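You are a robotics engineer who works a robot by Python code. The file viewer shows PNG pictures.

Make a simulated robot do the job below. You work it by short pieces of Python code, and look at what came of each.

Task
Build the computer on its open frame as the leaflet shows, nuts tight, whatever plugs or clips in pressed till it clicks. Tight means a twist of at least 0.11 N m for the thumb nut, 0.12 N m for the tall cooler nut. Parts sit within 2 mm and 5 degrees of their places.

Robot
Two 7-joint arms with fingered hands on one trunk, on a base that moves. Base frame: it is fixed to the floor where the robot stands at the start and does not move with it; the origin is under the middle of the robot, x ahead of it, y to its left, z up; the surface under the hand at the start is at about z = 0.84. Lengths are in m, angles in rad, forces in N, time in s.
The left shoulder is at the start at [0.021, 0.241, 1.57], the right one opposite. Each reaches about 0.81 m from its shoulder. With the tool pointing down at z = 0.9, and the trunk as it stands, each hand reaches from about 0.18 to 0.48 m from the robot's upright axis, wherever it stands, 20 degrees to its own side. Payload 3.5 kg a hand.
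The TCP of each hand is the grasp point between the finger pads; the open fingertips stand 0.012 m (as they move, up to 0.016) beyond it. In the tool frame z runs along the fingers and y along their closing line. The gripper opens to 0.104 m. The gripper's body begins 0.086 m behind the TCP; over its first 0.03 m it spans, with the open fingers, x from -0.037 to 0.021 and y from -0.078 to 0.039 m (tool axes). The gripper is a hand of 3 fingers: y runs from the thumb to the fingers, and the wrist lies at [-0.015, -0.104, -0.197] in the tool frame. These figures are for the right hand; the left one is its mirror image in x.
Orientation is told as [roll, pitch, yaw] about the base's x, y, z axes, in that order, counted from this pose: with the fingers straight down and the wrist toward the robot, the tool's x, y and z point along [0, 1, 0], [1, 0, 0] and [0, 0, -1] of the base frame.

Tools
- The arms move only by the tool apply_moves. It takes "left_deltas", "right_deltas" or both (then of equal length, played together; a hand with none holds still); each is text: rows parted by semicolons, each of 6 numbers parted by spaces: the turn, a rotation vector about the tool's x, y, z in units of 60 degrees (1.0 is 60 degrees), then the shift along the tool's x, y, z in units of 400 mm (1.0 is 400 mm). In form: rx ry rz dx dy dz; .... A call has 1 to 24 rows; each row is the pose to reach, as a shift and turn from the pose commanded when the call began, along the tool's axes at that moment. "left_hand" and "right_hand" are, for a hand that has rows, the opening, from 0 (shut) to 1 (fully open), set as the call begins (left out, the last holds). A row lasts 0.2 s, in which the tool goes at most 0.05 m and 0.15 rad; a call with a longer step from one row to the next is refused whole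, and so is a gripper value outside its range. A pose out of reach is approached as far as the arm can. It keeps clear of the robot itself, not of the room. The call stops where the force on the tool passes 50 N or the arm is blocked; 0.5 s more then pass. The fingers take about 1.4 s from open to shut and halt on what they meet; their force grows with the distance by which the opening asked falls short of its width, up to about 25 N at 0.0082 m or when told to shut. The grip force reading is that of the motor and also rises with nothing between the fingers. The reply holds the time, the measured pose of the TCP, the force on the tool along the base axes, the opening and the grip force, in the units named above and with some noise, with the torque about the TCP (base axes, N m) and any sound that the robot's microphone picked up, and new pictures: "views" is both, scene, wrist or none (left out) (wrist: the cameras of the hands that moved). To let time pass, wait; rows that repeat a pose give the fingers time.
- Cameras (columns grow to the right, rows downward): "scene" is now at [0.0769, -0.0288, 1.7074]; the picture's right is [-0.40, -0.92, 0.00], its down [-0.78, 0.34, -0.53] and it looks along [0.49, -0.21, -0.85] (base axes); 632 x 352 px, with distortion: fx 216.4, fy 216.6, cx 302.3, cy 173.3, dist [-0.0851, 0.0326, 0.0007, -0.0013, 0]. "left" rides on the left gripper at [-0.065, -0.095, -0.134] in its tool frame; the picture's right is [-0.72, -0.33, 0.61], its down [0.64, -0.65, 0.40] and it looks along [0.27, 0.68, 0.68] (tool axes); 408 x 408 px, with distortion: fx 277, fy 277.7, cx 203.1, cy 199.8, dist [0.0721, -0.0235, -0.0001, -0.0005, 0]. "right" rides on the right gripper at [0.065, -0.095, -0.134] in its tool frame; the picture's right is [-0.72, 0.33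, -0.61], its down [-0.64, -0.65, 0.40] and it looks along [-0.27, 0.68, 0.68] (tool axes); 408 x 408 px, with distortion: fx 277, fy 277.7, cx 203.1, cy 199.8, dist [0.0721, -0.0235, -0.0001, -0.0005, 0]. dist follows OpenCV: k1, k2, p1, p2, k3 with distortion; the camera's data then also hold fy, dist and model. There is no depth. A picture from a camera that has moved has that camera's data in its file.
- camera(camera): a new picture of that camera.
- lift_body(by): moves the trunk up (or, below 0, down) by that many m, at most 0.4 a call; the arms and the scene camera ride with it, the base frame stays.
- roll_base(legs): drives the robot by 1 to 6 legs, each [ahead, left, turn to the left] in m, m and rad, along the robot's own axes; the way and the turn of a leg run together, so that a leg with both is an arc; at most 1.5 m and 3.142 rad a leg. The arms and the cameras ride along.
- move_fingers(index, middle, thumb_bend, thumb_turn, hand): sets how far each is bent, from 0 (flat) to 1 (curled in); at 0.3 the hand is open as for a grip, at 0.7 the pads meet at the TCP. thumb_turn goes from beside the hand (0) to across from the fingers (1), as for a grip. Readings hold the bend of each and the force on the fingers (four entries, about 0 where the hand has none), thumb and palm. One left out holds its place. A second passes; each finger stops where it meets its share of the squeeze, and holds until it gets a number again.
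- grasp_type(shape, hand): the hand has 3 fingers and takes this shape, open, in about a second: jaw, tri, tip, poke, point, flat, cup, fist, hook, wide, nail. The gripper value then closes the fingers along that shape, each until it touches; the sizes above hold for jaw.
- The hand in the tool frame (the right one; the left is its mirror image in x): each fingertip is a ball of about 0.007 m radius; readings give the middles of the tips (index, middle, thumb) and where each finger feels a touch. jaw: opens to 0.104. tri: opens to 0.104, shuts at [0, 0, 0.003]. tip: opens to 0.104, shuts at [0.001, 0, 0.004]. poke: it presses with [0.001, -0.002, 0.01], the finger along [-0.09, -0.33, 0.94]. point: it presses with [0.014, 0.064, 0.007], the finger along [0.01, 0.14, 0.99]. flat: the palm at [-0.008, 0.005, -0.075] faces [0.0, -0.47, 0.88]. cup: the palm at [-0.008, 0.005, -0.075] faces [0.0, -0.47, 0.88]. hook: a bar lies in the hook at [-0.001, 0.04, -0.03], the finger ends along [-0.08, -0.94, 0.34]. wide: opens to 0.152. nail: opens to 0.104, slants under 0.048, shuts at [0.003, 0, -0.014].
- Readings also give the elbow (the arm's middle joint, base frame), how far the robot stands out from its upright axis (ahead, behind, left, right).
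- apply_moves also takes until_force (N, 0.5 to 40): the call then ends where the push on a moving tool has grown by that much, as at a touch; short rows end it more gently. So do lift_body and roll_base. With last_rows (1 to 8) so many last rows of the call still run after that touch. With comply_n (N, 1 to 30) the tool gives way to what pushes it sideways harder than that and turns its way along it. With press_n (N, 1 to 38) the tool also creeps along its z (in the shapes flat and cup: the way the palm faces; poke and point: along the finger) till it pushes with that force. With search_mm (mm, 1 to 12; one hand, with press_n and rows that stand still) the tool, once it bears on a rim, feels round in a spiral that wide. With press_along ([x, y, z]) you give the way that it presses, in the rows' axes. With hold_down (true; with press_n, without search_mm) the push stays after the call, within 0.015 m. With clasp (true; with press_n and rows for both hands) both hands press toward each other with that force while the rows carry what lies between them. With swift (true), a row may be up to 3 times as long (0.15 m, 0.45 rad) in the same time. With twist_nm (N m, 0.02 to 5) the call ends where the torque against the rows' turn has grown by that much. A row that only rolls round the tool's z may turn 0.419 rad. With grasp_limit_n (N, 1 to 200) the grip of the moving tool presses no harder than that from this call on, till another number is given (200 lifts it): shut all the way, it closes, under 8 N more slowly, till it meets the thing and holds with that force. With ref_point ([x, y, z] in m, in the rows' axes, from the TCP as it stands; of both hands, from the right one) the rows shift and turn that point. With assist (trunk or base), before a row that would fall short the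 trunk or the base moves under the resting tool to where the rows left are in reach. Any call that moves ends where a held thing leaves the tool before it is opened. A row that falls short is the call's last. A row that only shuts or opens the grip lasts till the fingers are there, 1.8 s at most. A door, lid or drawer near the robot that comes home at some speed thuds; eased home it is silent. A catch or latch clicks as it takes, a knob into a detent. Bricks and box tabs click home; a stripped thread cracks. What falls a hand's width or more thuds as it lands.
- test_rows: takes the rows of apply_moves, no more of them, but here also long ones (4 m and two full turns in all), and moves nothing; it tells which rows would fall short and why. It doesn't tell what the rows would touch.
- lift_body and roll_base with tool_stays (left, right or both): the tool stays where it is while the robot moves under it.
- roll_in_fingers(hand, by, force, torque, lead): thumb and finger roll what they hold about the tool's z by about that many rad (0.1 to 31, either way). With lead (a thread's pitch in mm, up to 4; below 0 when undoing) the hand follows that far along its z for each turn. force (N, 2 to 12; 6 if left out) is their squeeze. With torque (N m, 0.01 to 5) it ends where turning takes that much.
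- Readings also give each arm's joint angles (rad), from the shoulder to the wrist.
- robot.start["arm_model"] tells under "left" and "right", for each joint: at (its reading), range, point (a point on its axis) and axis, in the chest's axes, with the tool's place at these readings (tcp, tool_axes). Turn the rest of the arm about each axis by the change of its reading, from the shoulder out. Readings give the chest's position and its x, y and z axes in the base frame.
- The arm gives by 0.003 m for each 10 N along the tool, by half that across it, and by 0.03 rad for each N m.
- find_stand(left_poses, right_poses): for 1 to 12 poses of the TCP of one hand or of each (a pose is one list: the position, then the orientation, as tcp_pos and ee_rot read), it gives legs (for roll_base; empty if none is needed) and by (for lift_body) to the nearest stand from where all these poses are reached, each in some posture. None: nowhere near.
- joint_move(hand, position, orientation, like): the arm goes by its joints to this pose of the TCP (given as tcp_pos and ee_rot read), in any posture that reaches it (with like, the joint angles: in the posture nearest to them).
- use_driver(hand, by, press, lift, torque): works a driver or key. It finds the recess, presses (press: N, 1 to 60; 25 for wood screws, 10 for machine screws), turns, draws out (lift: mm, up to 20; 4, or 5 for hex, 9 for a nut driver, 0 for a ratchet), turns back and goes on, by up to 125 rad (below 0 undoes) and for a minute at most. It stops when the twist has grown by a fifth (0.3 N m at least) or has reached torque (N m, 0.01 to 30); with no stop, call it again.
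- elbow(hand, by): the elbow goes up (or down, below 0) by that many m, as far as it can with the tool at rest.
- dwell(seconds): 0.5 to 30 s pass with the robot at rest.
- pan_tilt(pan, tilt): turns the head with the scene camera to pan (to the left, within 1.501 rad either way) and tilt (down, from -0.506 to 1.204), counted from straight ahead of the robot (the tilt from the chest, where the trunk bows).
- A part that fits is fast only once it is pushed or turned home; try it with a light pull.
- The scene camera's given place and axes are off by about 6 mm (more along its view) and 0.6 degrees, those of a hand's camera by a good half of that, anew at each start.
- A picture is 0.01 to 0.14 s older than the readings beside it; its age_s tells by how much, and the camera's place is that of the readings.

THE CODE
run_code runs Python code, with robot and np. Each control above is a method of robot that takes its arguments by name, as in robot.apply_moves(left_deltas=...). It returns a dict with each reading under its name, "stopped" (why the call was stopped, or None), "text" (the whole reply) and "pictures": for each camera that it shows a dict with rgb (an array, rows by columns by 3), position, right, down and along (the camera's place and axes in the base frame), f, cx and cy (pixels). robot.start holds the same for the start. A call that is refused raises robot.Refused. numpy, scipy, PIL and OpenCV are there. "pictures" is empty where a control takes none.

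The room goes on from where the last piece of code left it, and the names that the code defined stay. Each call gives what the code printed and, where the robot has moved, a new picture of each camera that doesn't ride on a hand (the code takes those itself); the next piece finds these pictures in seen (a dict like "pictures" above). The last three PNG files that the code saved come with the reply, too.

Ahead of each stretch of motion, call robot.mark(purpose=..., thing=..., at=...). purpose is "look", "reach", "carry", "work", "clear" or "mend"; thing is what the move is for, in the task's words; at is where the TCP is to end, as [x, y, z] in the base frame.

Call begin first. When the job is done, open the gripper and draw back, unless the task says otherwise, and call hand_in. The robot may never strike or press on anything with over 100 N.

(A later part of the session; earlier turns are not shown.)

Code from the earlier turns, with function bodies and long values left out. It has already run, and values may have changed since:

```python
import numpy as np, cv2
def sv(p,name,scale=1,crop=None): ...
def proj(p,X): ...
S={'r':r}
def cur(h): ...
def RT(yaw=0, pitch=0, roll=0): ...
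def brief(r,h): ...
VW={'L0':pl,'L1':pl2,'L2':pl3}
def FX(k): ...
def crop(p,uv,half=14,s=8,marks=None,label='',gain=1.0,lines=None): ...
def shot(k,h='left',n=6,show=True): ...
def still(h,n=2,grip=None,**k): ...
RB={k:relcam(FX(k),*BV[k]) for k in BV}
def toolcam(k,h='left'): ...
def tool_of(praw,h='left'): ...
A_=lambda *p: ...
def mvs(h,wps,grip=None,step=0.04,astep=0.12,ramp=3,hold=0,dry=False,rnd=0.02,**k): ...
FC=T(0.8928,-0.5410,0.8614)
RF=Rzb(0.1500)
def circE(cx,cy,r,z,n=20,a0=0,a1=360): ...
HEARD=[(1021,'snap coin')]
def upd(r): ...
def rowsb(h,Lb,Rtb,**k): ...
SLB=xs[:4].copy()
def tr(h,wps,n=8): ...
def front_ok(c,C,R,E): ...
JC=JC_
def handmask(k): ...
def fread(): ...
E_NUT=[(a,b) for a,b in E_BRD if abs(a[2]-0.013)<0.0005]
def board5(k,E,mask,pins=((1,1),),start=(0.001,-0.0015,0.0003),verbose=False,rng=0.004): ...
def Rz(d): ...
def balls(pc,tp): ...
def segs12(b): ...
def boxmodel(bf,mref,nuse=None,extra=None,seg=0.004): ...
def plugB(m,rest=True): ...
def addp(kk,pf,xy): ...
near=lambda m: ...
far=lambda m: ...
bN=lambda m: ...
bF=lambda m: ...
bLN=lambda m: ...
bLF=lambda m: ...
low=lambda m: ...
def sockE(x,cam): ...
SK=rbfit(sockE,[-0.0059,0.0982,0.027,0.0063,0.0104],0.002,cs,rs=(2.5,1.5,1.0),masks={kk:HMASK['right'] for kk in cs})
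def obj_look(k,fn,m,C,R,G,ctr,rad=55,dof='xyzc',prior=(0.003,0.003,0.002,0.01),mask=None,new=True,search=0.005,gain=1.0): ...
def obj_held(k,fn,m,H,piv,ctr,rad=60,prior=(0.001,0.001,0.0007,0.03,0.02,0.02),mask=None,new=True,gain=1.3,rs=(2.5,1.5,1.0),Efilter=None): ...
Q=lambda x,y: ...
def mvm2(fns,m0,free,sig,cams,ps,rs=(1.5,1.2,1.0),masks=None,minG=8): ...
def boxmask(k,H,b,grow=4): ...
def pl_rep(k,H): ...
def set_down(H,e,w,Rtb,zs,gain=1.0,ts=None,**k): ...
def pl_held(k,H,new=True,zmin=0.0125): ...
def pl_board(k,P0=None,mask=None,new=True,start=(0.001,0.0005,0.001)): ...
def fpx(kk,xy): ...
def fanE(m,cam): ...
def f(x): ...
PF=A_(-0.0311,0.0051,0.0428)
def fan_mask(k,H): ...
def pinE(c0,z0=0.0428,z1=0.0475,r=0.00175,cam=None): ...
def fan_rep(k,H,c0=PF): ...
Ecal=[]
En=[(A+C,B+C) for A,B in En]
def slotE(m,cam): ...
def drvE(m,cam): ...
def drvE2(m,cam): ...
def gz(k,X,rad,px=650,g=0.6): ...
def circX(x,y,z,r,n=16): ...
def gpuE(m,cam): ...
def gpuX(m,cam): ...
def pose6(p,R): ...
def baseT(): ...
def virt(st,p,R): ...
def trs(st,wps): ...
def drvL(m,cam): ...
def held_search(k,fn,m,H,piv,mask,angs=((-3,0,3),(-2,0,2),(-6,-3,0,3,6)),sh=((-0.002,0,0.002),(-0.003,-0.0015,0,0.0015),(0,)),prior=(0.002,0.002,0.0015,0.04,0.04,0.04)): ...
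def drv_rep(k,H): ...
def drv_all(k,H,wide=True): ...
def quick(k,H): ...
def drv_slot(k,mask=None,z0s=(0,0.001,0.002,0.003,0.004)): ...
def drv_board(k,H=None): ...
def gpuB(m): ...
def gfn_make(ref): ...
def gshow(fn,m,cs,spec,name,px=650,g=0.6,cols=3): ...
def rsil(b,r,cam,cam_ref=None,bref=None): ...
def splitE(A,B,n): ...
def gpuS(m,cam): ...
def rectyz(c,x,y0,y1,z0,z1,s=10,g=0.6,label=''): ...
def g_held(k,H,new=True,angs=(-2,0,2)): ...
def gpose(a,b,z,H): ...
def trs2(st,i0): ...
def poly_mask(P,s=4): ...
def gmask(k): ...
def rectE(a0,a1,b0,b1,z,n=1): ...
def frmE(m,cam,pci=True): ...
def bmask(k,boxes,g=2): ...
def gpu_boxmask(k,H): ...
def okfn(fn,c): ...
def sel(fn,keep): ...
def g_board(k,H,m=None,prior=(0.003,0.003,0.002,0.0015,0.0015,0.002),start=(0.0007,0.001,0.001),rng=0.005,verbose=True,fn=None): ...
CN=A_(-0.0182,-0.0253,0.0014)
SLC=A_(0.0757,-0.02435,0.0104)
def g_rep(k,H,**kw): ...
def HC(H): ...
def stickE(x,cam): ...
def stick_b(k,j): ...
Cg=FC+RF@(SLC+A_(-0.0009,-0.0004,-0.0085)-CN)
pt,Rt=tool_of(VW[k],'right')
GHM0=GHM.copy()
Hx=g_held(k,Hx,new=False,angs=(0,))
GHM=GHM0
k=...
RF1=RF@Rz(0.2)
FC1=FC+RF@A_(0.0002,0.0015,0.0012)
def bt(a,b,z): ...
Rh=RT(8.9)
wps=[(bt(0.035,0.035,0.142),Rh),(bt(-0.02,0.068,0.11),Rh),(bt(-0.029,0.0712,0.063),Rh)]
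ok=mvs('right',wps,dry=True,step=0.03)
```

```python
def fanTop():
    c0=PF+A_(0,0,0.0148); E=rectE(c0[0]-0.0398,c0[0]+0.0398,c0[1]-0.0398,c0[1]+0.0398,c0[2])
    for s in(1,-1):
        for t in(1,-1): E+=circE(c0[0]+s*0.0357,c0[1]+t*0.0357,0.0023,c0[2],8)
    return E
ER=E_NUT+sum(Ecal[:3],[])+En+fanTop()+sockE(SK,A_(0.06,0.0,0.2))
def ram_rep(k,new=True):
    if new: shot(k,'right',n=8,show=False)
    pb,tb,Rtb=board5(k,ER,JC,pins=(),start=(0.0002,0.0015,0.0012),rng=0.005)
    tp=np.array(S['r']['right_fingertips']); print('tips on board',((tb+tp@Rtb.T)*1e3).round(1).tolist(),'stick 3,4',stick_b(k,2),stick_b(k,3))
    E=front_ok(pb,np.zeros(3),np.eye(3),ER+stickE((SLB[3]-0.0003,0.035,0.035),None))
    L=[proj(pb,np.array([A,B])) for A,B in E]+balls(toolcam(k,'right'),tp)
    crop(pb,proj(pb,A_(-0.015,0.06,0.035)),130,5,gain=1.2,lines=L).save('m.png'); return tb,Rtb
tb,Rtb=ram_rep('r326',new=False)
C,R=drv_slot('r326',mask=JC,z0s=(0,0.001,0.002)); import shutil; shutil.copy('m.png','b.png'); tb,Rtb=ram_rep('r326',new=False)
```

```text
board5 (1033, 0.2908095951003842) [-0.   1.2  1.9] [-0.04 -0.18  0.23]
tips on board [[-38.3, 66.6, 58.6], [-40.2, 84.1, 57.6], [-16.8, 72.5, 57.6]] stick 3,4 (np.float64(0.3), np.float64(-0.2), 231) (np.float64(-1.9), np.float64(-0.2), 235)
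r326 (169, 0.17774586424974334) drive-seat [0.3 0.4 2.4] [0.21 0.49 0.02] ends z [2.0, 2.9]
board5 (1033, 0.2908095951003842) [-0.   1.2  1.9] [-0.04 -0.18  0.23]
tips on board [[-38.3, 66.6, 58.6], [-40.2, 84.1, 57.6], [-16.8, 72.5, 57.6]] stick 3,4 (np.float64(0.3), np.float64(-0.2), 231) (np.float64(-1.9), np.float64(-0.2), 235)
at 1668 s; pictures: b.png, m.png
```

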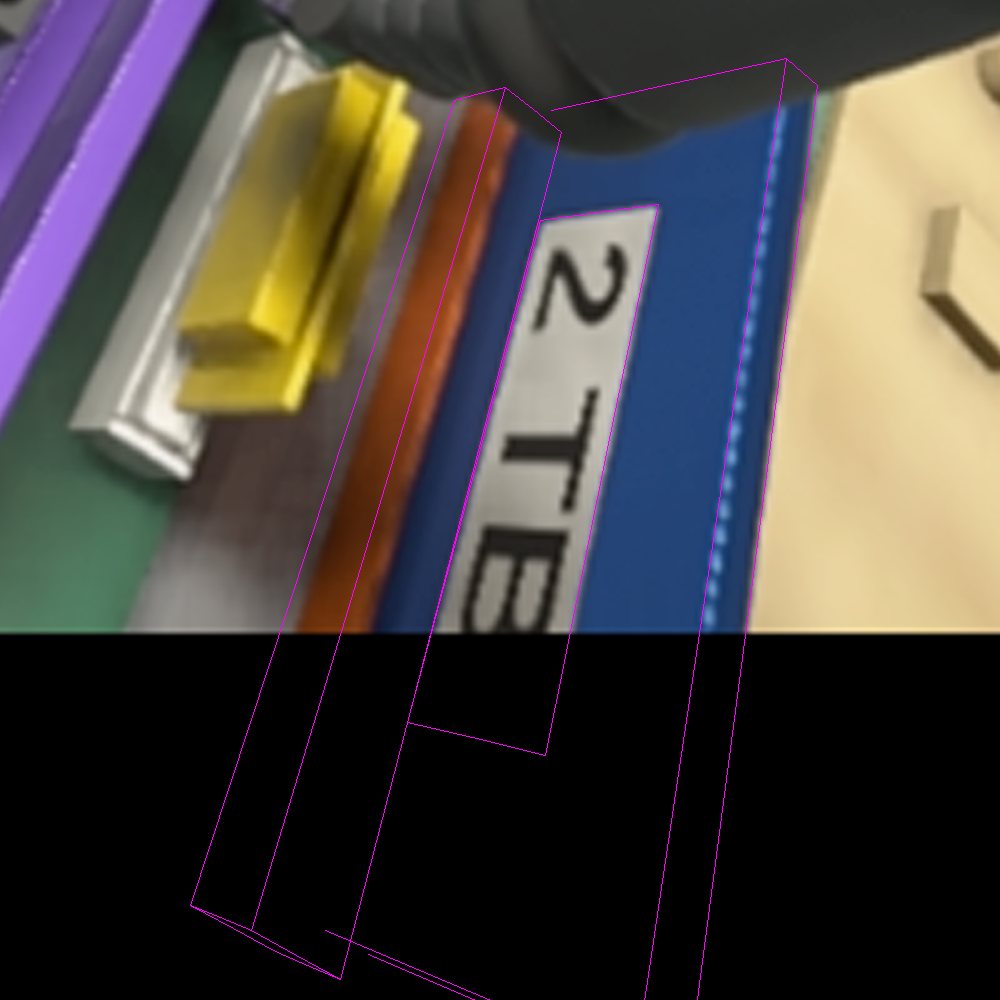

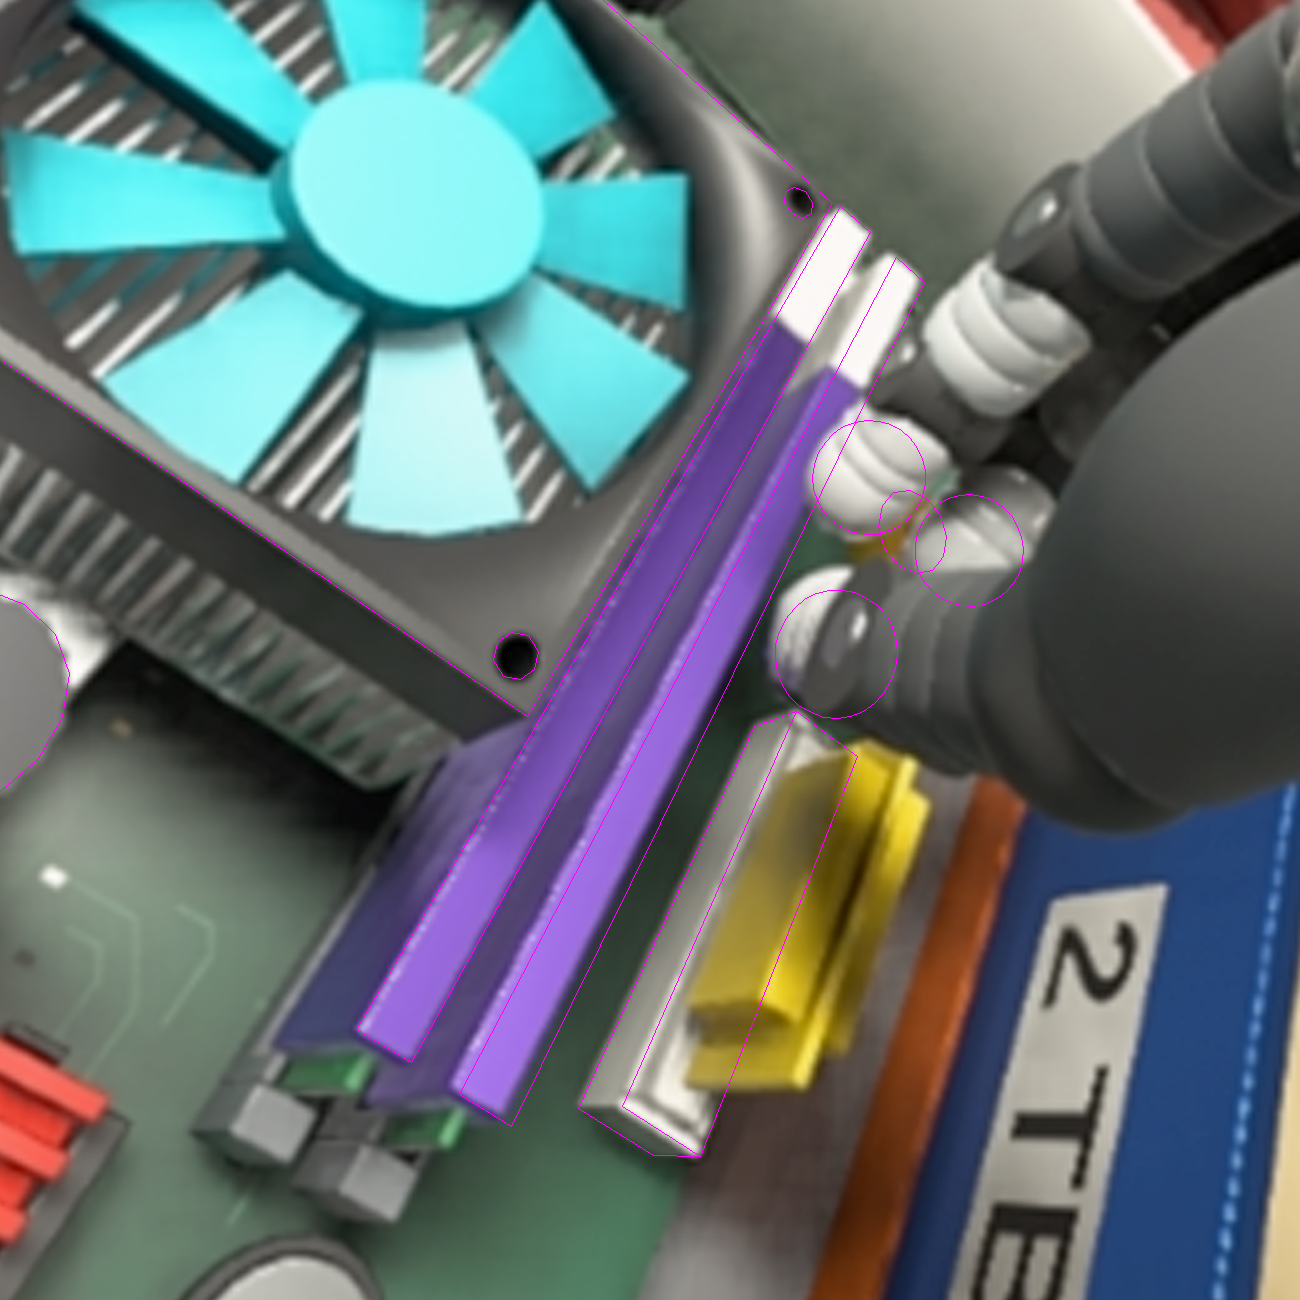

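```python
r=rowsb('right',[(0.5,-0.2,-4),(1,-0.4,-9),(1.5,-0.4,-13),(1.5,-0.4,-16),(1.5,-0.4,-18.5),(1.5,-0.4,-20.5),(1.5,-0.4,-22.5)],Rtb,until_force=3); fread()
tb,Rtb=ram_rep('r327')
```

```text
right T [ 0.855  -0.4751  0.9099] F [1.3 0.7 1.5] w 0.0001 gf 24.9 | stop: stopped in row 6 (right hand): the force on the tool changed by as much as was asked; the commanded pose now lies on the row's line, as far along as the tool got | right joints allow a turn about the tool's z of: [0.349, -1.396] / stopped in row 6 (right hand): the force on the tool changed by as much as was asked; the commanded pose now lies on the row's line, as far along as the tool got
['right_wrist_force: [1.4, 0.2, 1.5]', 'right_ft_torque: [-0.02, 0.0, -0.02]', 'right_gripper_width: 0.0001', 'right_finger_force: 24.9', 'right_finger forces: [0.0, 0.0, 0.1, 0.0, 0.0, 0.1]', 'right_fingertips: [[0.008, 0.0025, 0.0037], [-0.0107, 0.0014, 0.0036], [-0.0007, -0.0006, 0.0018]]']
board5 (1127, 0.2811744780872483) [-1.   1.2  0.7] [ 0.   -0.19  0.22]
tips on board [[-29.6, 61.6, 44.3], [-28.6, 80.3, 44.4], [-26.5, 70.3, 46.2]] stick 3,4 (np.float64(0.2), np.float64(-0.2), 196) (np.float64(-1.6), np.float64(-0.2), 37)
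at 1672 s; pictures: scene, m.png
```

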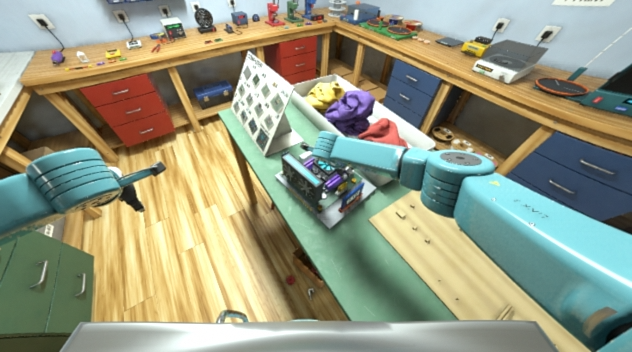

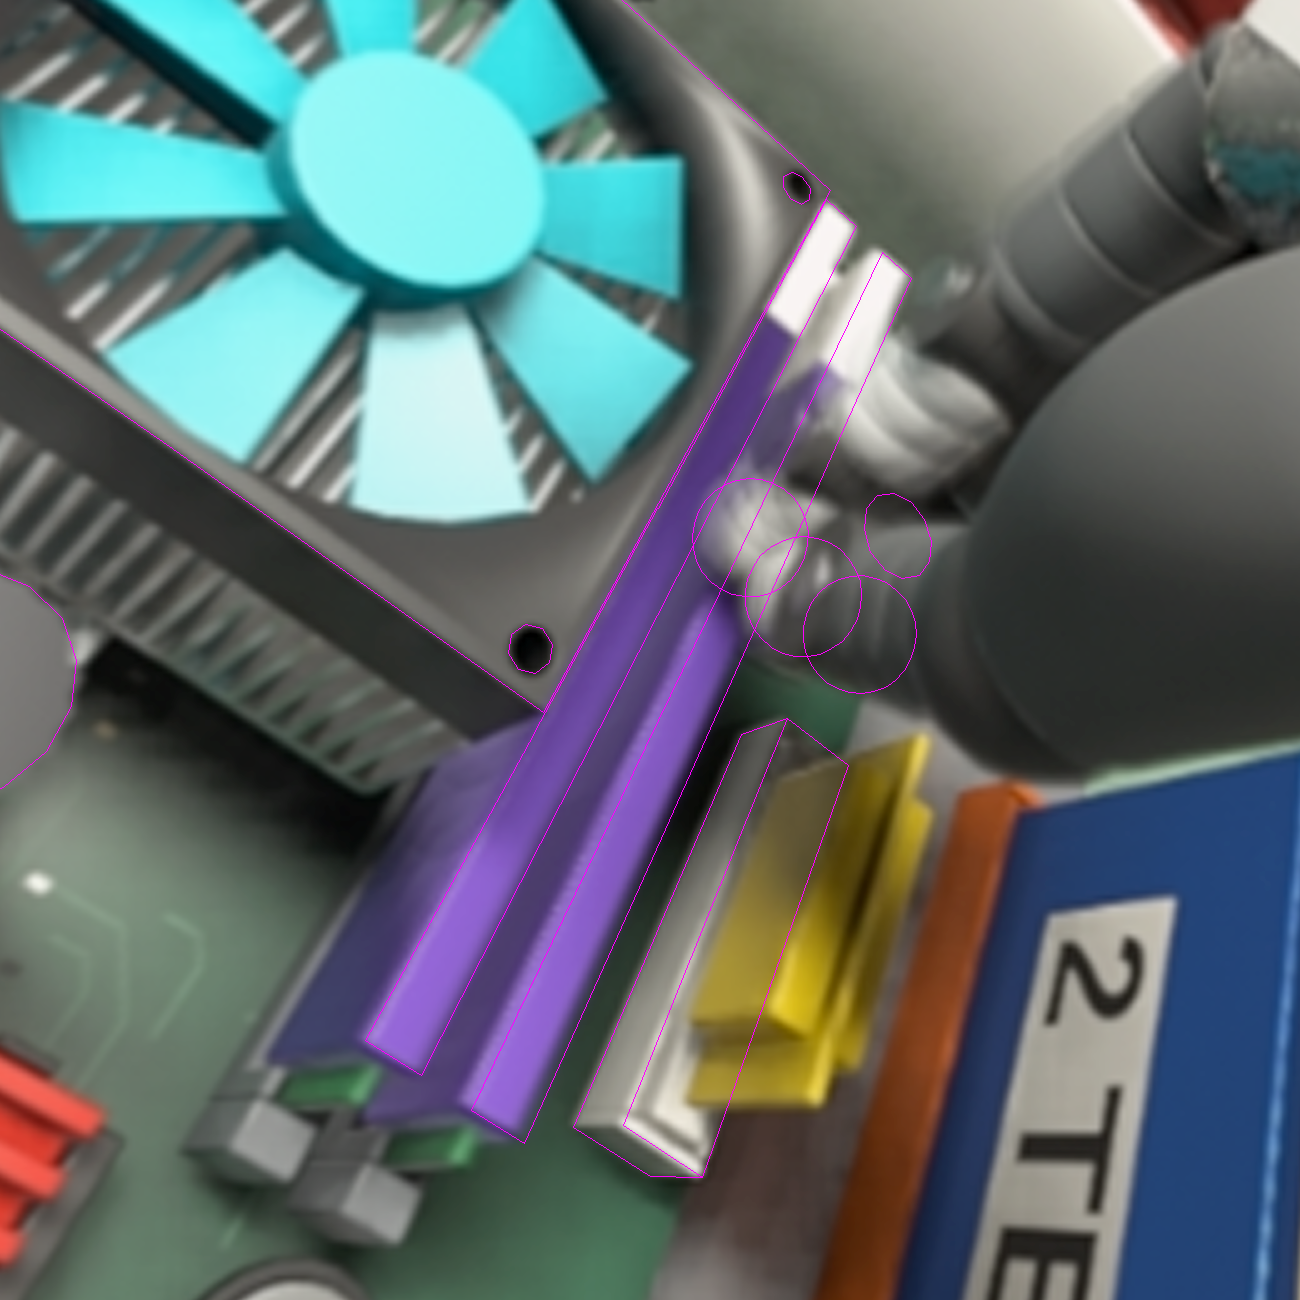

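```python
r=rowsb('right',[(0,2.0,0.5),(0,4.2,0.5),(0,4.2,0.3)],Rtb,grasp_limit_n=200)
r=still('right',5,press_n=5); fread()
tb,Rtb=ram_rep('r328')
```

```text
right T [ 0.8546 -0.4714  0.9095] F [ 0.5  0.7 -0.1] w 0.0001 gf 25.2 | stop: None | right joints allow a turn about the tool's z of: [0.349, -1.396]
right T [ 0.8537 -0.4705  0.9066] F [-0.7 -0.7  3.2] w 0.0001 gf 25.0 | stop: None | right joints allow a turn about the tool's z of: [0.349, -1.396]
['right_wrist_force: [-0.9, -0.4, 3.2]', 'right_mean force: [-0.37, 0.12, 3.54]', 'right_ft_torque: [-0.05, 0.03, 0.05]', 'right_gripper_width: 0.0001', 'right_finger_force: 25.0', 'right_finger forces: [0.0, 0.0, 0.0, 0.0, 0.0, 0.0]', 'right_fingertips: [[0.0064, -0.0035, 0.0008], [-0.012, 0.0058, 0.0052], [-0.0026, 0.0042, -0.0001]]']
board5 (1025, 0.370874789920754) [0.1 1.3 1.1] [-0.12 -0.15  0.26]
tips on board [[-23.2, 68.2, 45.0], [-32.5, 86.6, 40.8], [-30.9, 77.2, 46.0]] stick 3,4 (np.float64(-0.2), np.float64(-0.1), 201) (np.float64(-0.3), np.float64(-0.1), 130)
at 1680 s; pictures: scene, m.png
```

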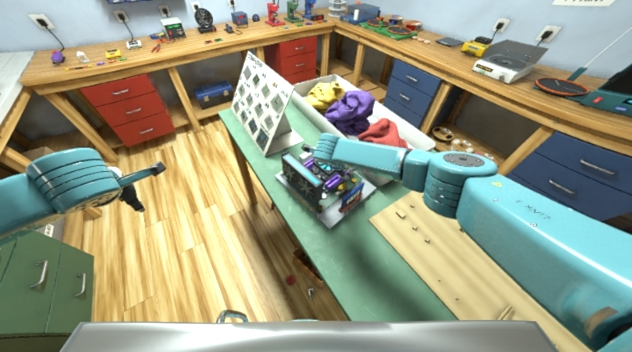

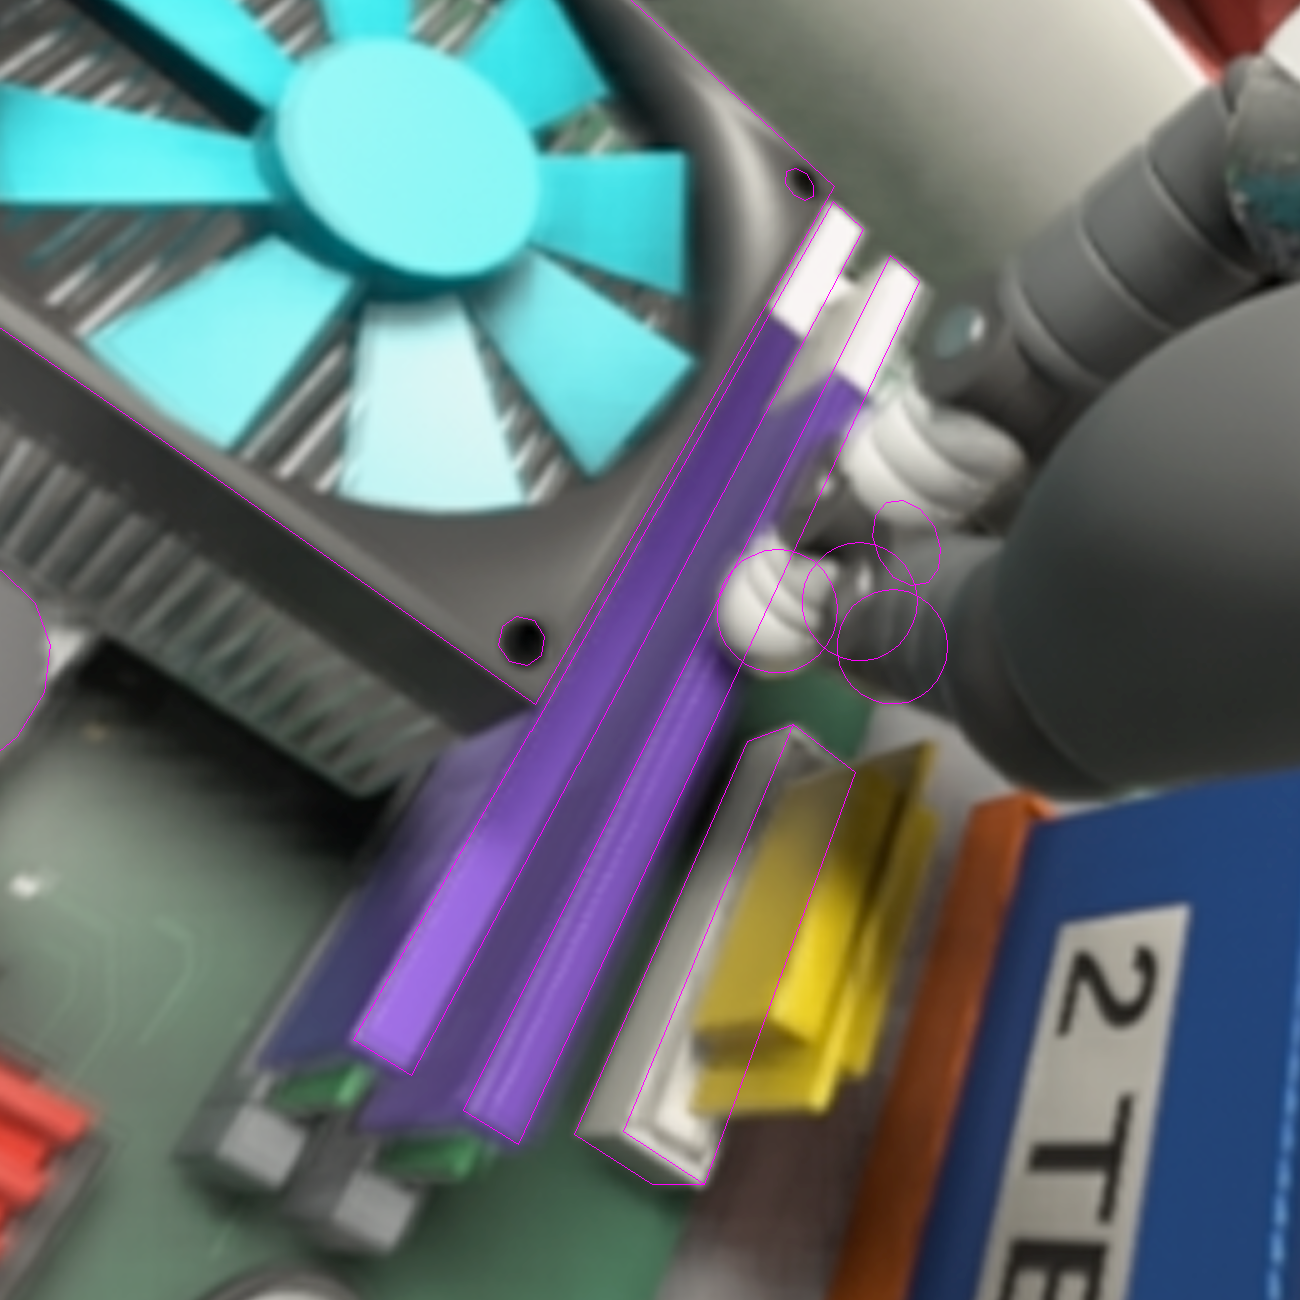

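```python
r=rowsb('right',[(0,-0.3,2),(0,-0.6,4),(0,-0.6,4),(0,-0.6,4),(0,-0.6,4)],Rtb,grip=0.04); fread()
tb,Rtb=ram_rep('r329')
```

```text
right T [ 0.8563 -0.4715  0.9096] F [-0.2  0.5  0.4] w 0.0032 gf 0.0 | stop: None | right joints allow a turn about the tool's z of: [0.349, -1.396]
['right_wrist_force: [0.0, 0.5, 0.4]', 'right_mean force: [0.14, -0.26, 0.0]', 'right_ft_torque: [0.07, 0.0, -0.01]', 'right_gripper_width: 0.0032', 'right_finger_force: 0.0', 'right_finger forces: [0.1, 0.0, 0.0, 0.0, 0.1, 0.0]', 'right_fingertips: [[0.0047, -0.0022, 0.0004], [-0.0115, 0.0104, 0.0041], [-0.0046, 0.0023, -0.0004]]']
board5 (1042, 0.316735638519778) [-0.2  1.2  1.7] [-0.03 -0.11  0.18]
tips on board [[-24.1, 68.7, 47.8], [-36.8, 84.8, 44.2], [-28.6, 78.0, 48.6]] stick 3,4 (np.float64(-0.0), np.float64(-0.1), 246) (np.float64(0.7), np.float64(-0.2), 110)
at 1682 s; pictures: scene, m.png
```

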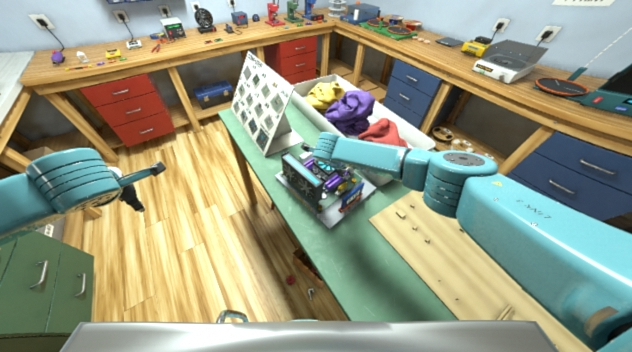

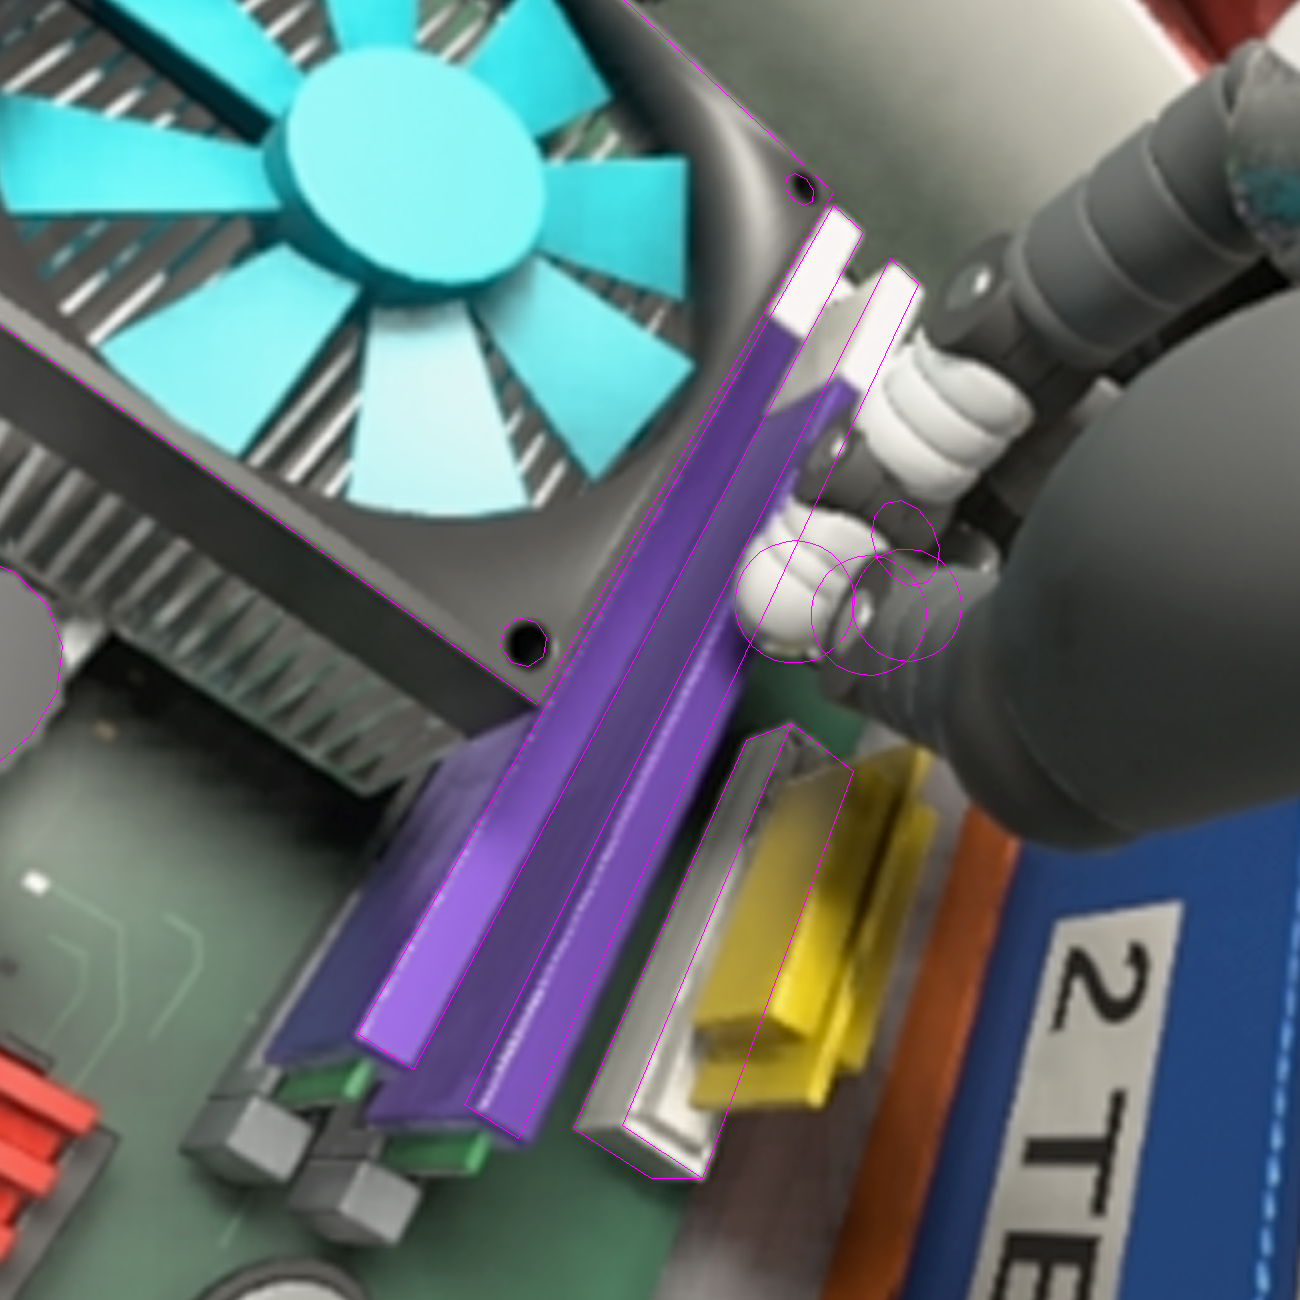

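```python
import time
tb,Rtb=ram_rep('r330')
print(tb,Rtb)
```

```text
board5 (1047, 0.30820975372109644) [-0.2  1.2  1.7] [-0.01 -0.11  0.17]
tips on board [[-24.1, 68.7, 47.7], [-36.8, 84.9, 44.2], [-28.6, 78.0, 48.6]] stick 3,4 (np.float64(-0.0), np.float64(-0.1), 251) (np.float64(0.8), np.float64(-0.2), 110)
[-0.0263  0.0734  0.0482] [[ 0.0038 -1.     -0.009 ]
 [-1.     -0.0038  0.003 ]
 [-0.0031  0.009  -1.    ]]
at 1682 s; pictures: m.png
```

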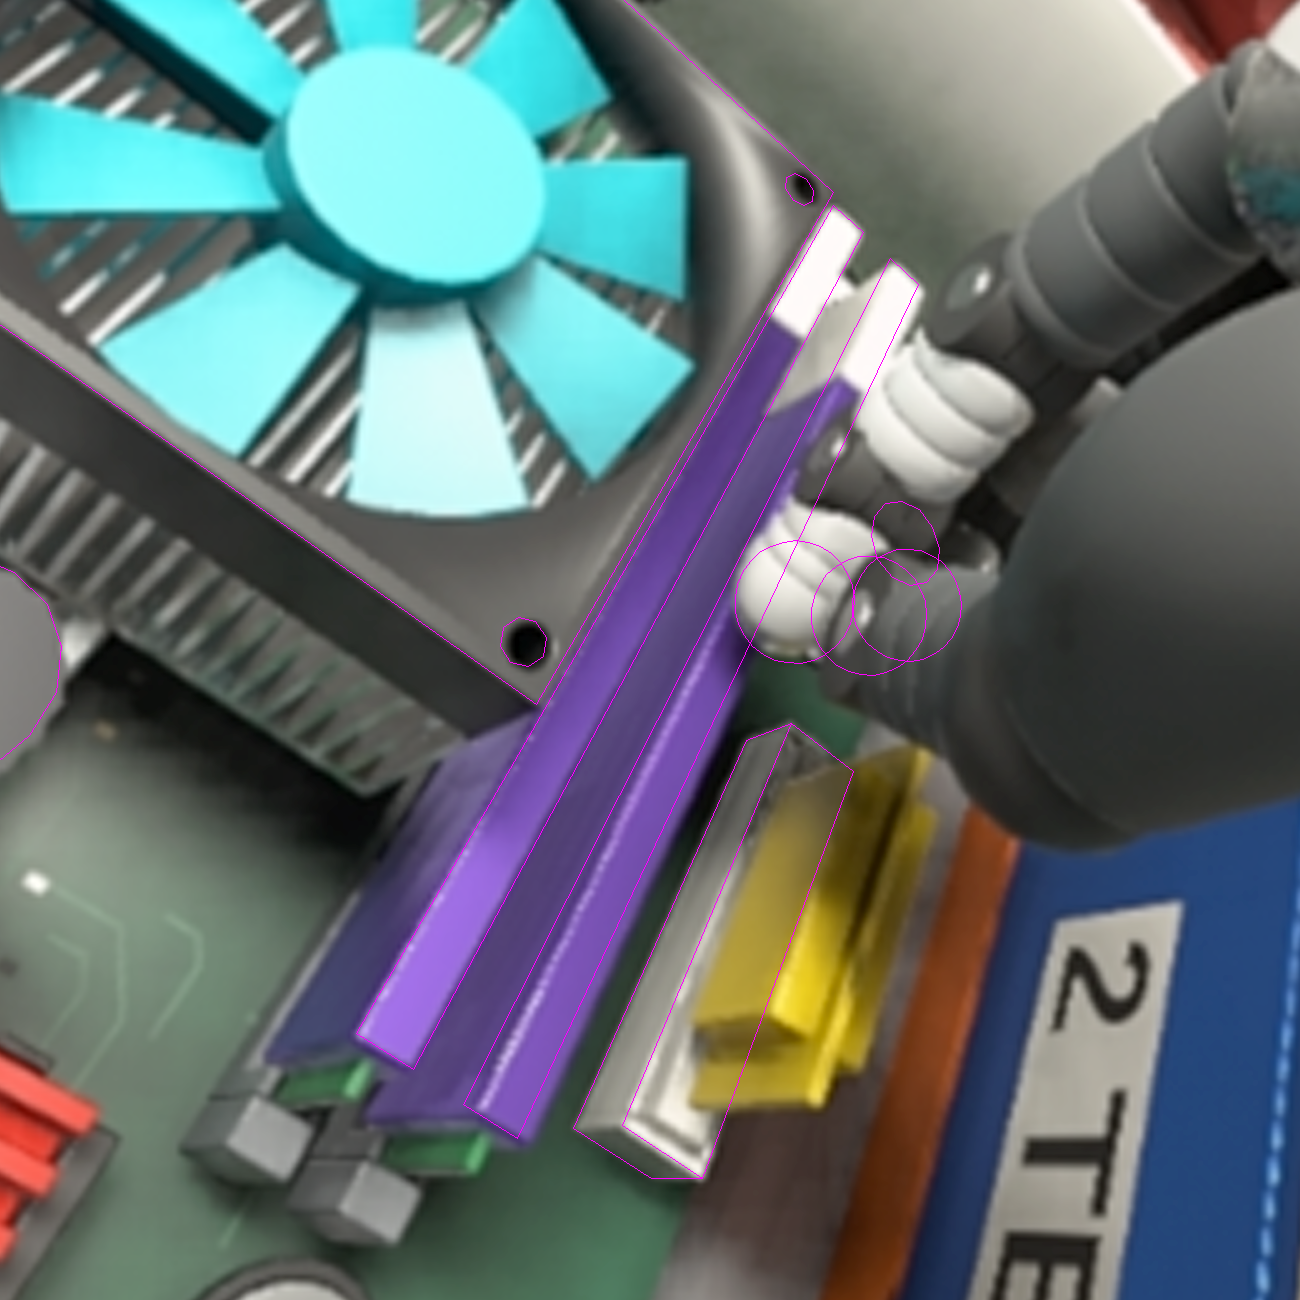

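```python
print(HEARD)
p,R=cur('right')
robot.mark(purpose='mend',thing='RAM stick',at=[float(x) for x in p+A_(0,0,0.03)])
rowsb('right',[(0,0,6),(0,0,18),(0,0,30)],Rtb)
r=upd(robot.grasp_type(shape='poke',hand='right')); brief(r,'right'); fread()
tb,Rtb=ram_rep('r331'); print(tb,Rtb)
```

```text
[(1021, 'snap coin'), (1043.0, 'heard: snap'), (1066.5, 'heard: snap'), (1120.1, 'heard: snap'), (1162.1, 'heard: snap'), (1209.3, 'heard: snap'), (1561.5, 'heard: snap'), (1583.0, 'heard: snap'), (1663.6, 'heard: snap')]
right T [ 0.8543 -0.4718  0.9386] F [-0.7  1.1  0.8] w 0.0035 gf 0.1 | stop: None | right joints allow a turn about the tool's z of: [0.524, -1.396]
right T [ 0.8543 -0.4717  0.9381] F [ 0.3 -0.1 -0.8] w 0.0 gf 0.1 | stop: None | 
['right_wrist_force: [0.2, -0.2, -0.8]', 'right_ft_torque: [0.01, -0.05, -0.01]', 'right_gripper_width: 0.0', 'right_finger_force: 0.1', 'right_finger forces: [0.2, 0.1, 0.0, 0.0, 0.1, 0.1]', 'right_fingertips: [[0.0019, 0.0031, 0.004], [-0.0091, -0.0037, -0.0415], [0.0117, -0.0003, -0.0353]]']
board5 (955, 0.2258145803113323) [ 0.1  0.7 -0.1] [-0.01 -0.17  0.18]
tips on board [[-30.1, 71.9, 73.7], [-23.0, 82.8, 119.1], [-26.4, 62.0, 112.9]] stick 3,4 (np.float64(0.1), np.float64(-0.2), 208) (np.float64(0.9), np.float64(-0.2), 246)
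[-0.027   0.0738  0.0776] [[ 0.0038 -1.     -0.008 ]
 [-1.     -0.0038  0.0023]
 [-0.0023  0.008  -1.    ]]
at 1684 s; pictures: scene, m.png
```

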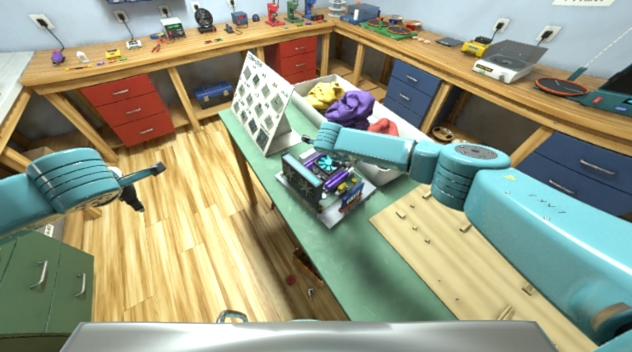

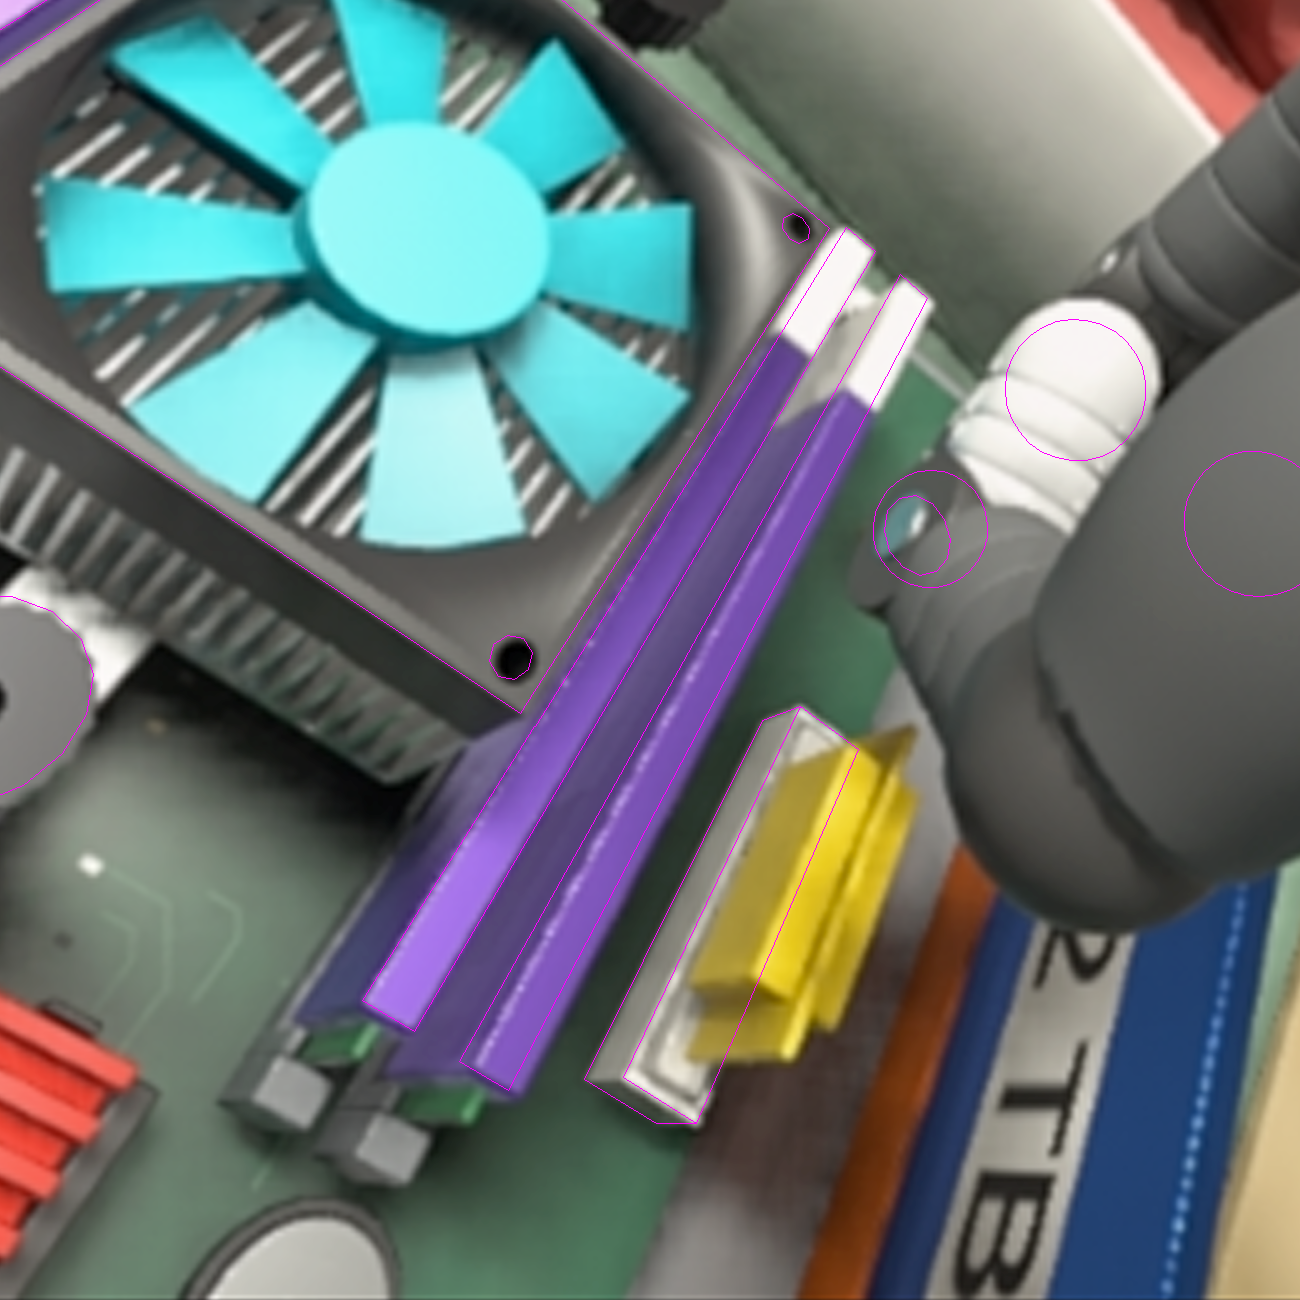

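```python
print(SLB)
p,R=cur('right')
robot.mark(purpose='mend',thing='RAM stick',at=[float(x) for x in p+A_(0,0,-0.031)])
rowsb('right',[(0,-0.6,-8),(0,-1.2,-19),(0,-1.2,-25)],Rtb)
rowsb('right',[(0,0,-d) for d in (1.5,3,4.5,6,7.5,9)],Rtb,until_force=2.0); fread()
tb,Rtb=ram_rep('r332'); print(tb)
```

```text
[-0.0597 -0.0468  0.0554  0.0684]
right T [ 0.8562 -0.4721  0.913 ] F [-0.2  0.3  0.6] w 0.0 gf 0.1 | stop: None | right joints allow a turn about the tool's z of: [0.349, -1.396]
right T [ 0.8539 -0.4727  0.9072] F [ 0.1 -0.3  0.4] w 0.0 gf 0.0 | stop: stopped in row 6 (right hand): the force on the tool changed by as much as was asked; the commanded pose now lies on the row's line, as far along as the tool got | right joints allow a turn about the tool's z of: [0.349, -1.396] / stopped in row 6 (right hand): the force on the tool changed by as much as was asked; the commanded pose now lies on the row's line, as far along as the tool got
['right_wrist_force: [0.0, -0.3, 0.4]', 'right_ft_torque: [0.02, 0.01, -0.03]', 'right_gripper_width: 0.0', 'right_finger_force: 0.0', 'right_finger forces: [0.1, 0.0, 0.0, 0.1, 0.1, 0.0]', 'right_fingertips: [[0.003, -0.0013, 0.0027], [-0.0092, -0.0042, -0.0468], [0.0058, -0.0041, -0.0409]]']
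board5 (1023, 0.3055865145029435) [0.9 1.8 1.1] [-0.12 -0.26  0.15]
tips on board [[-25.8, 69.2, 44.3], [-22.5, 81.2, 93.8], [-22.6, 66.2, 87.8]] stick 3,4 (np.float64(-0.1), np.float64(-0.1), 244) (np.float64(0.3), np.float64(-0.1), 41)
[-0.0271  0.0722  0.047 ]
at 1687 s; pictures: scene, m.png
```

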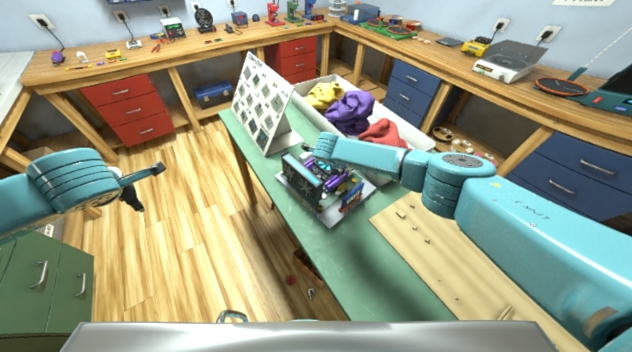

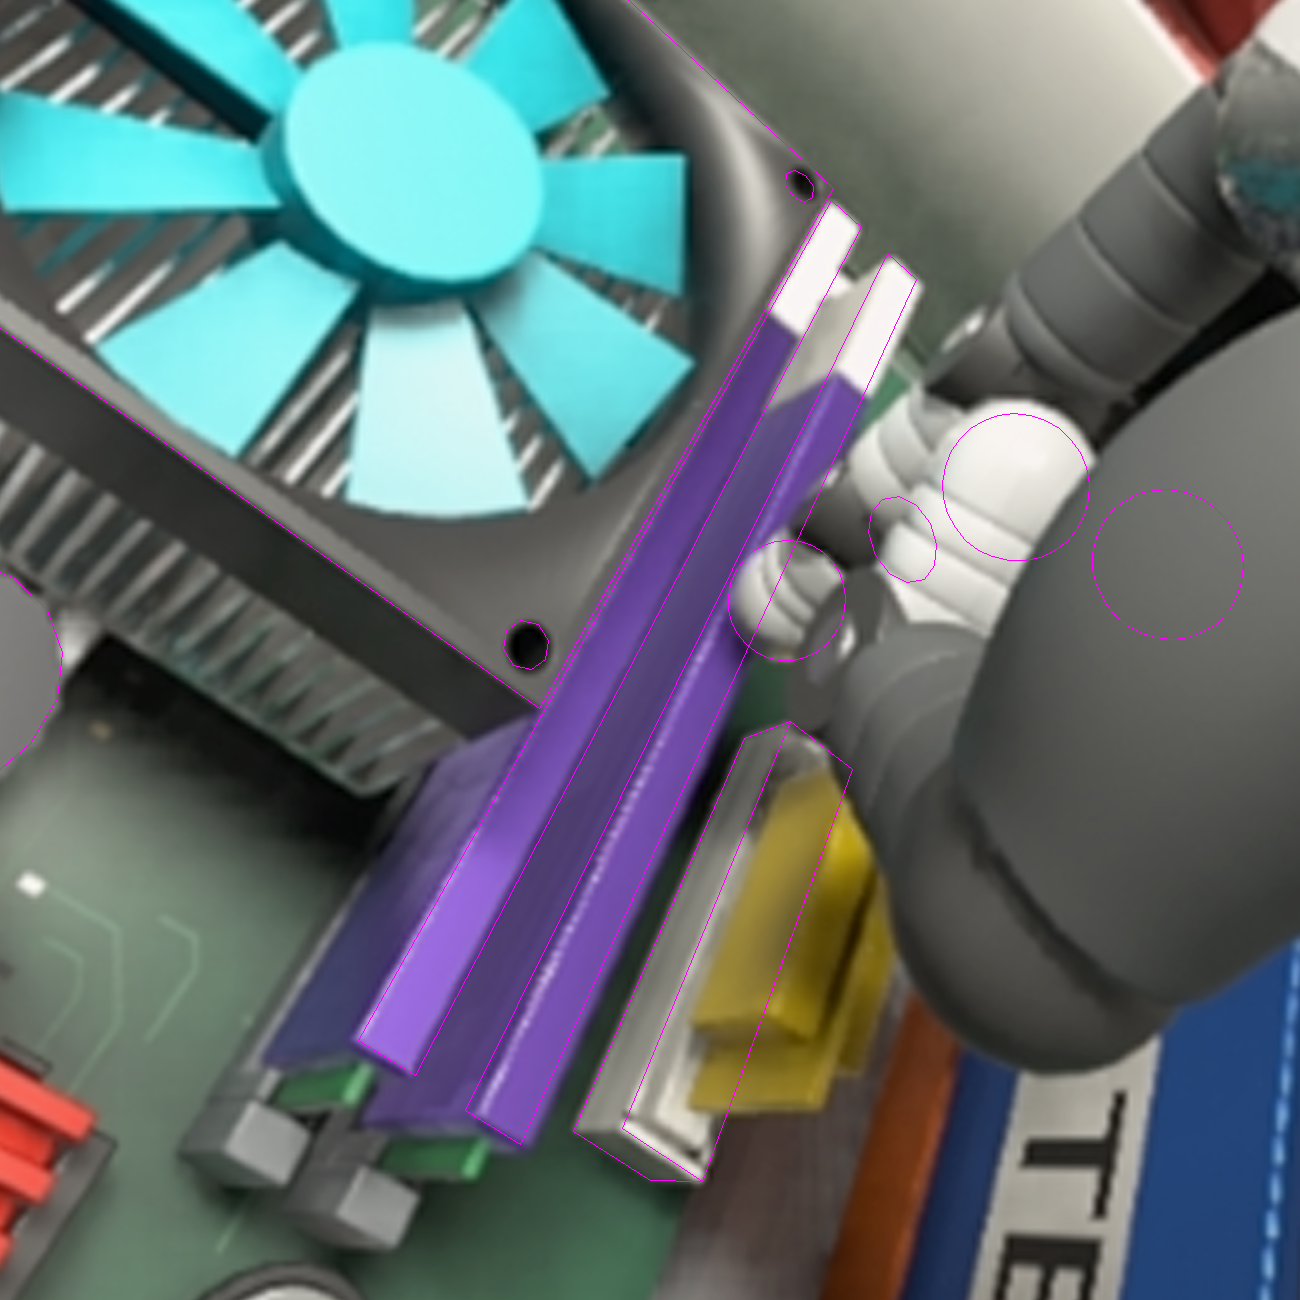

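```python
pa=[float(x) for x in Rtb.T@A_(0,0,-1)]
r=still('right',6,press_n=8,press_along=pa); fread()
tb,Rtb=ram_rep('r333'); print(tb)
```

```text
right T [ 0.8538 -0.474   0.9072] F [-0.6  0.2  7.7] w 0.0 gf 0.2 | stop: None | right joints allow a turn about the tool's z of: [0.349, -1.396]
['right_wrist_force: [-0.5, 0.4, 7.7]', 'right_mean force: [-0.47, 0.04, 7.29]', 'right_ft_torque: [-0.06, 0.04, 0.0]', 'right_gripper_width: 0.0', 'right_finger_force: 0.2', 'right_finger forces: [7.5, 0.0, 0.0, 0.0, 0.1, 0.0]', 'right_fingertips: [[0.0023, 0.0001, 0.0022], [-0.0092, -0.0042, -0.0468], [0.0063, -0.0032, -0.0409]]', 'right_touch: [[0.0052, 0.0031, 0.0102], -, -]']
board5 (1046, 0.3148648474633665) [-0.4  1.6  0.5] [-0.15 -0.26  0.21]
tips on board [[-27.1, 68.5, 45.0], [-22.2, 80.0, 93.9], [-23.2, 64.5, 88.0]] stick 3,4 (np.float64(-0.1), np.float64(-0.2), 247) (np.float64(-0.2), np.float64(-0.2), 34)
[-0.027   0.0708  0.0472]
at 1688 s; pictures: scene, m.png
```

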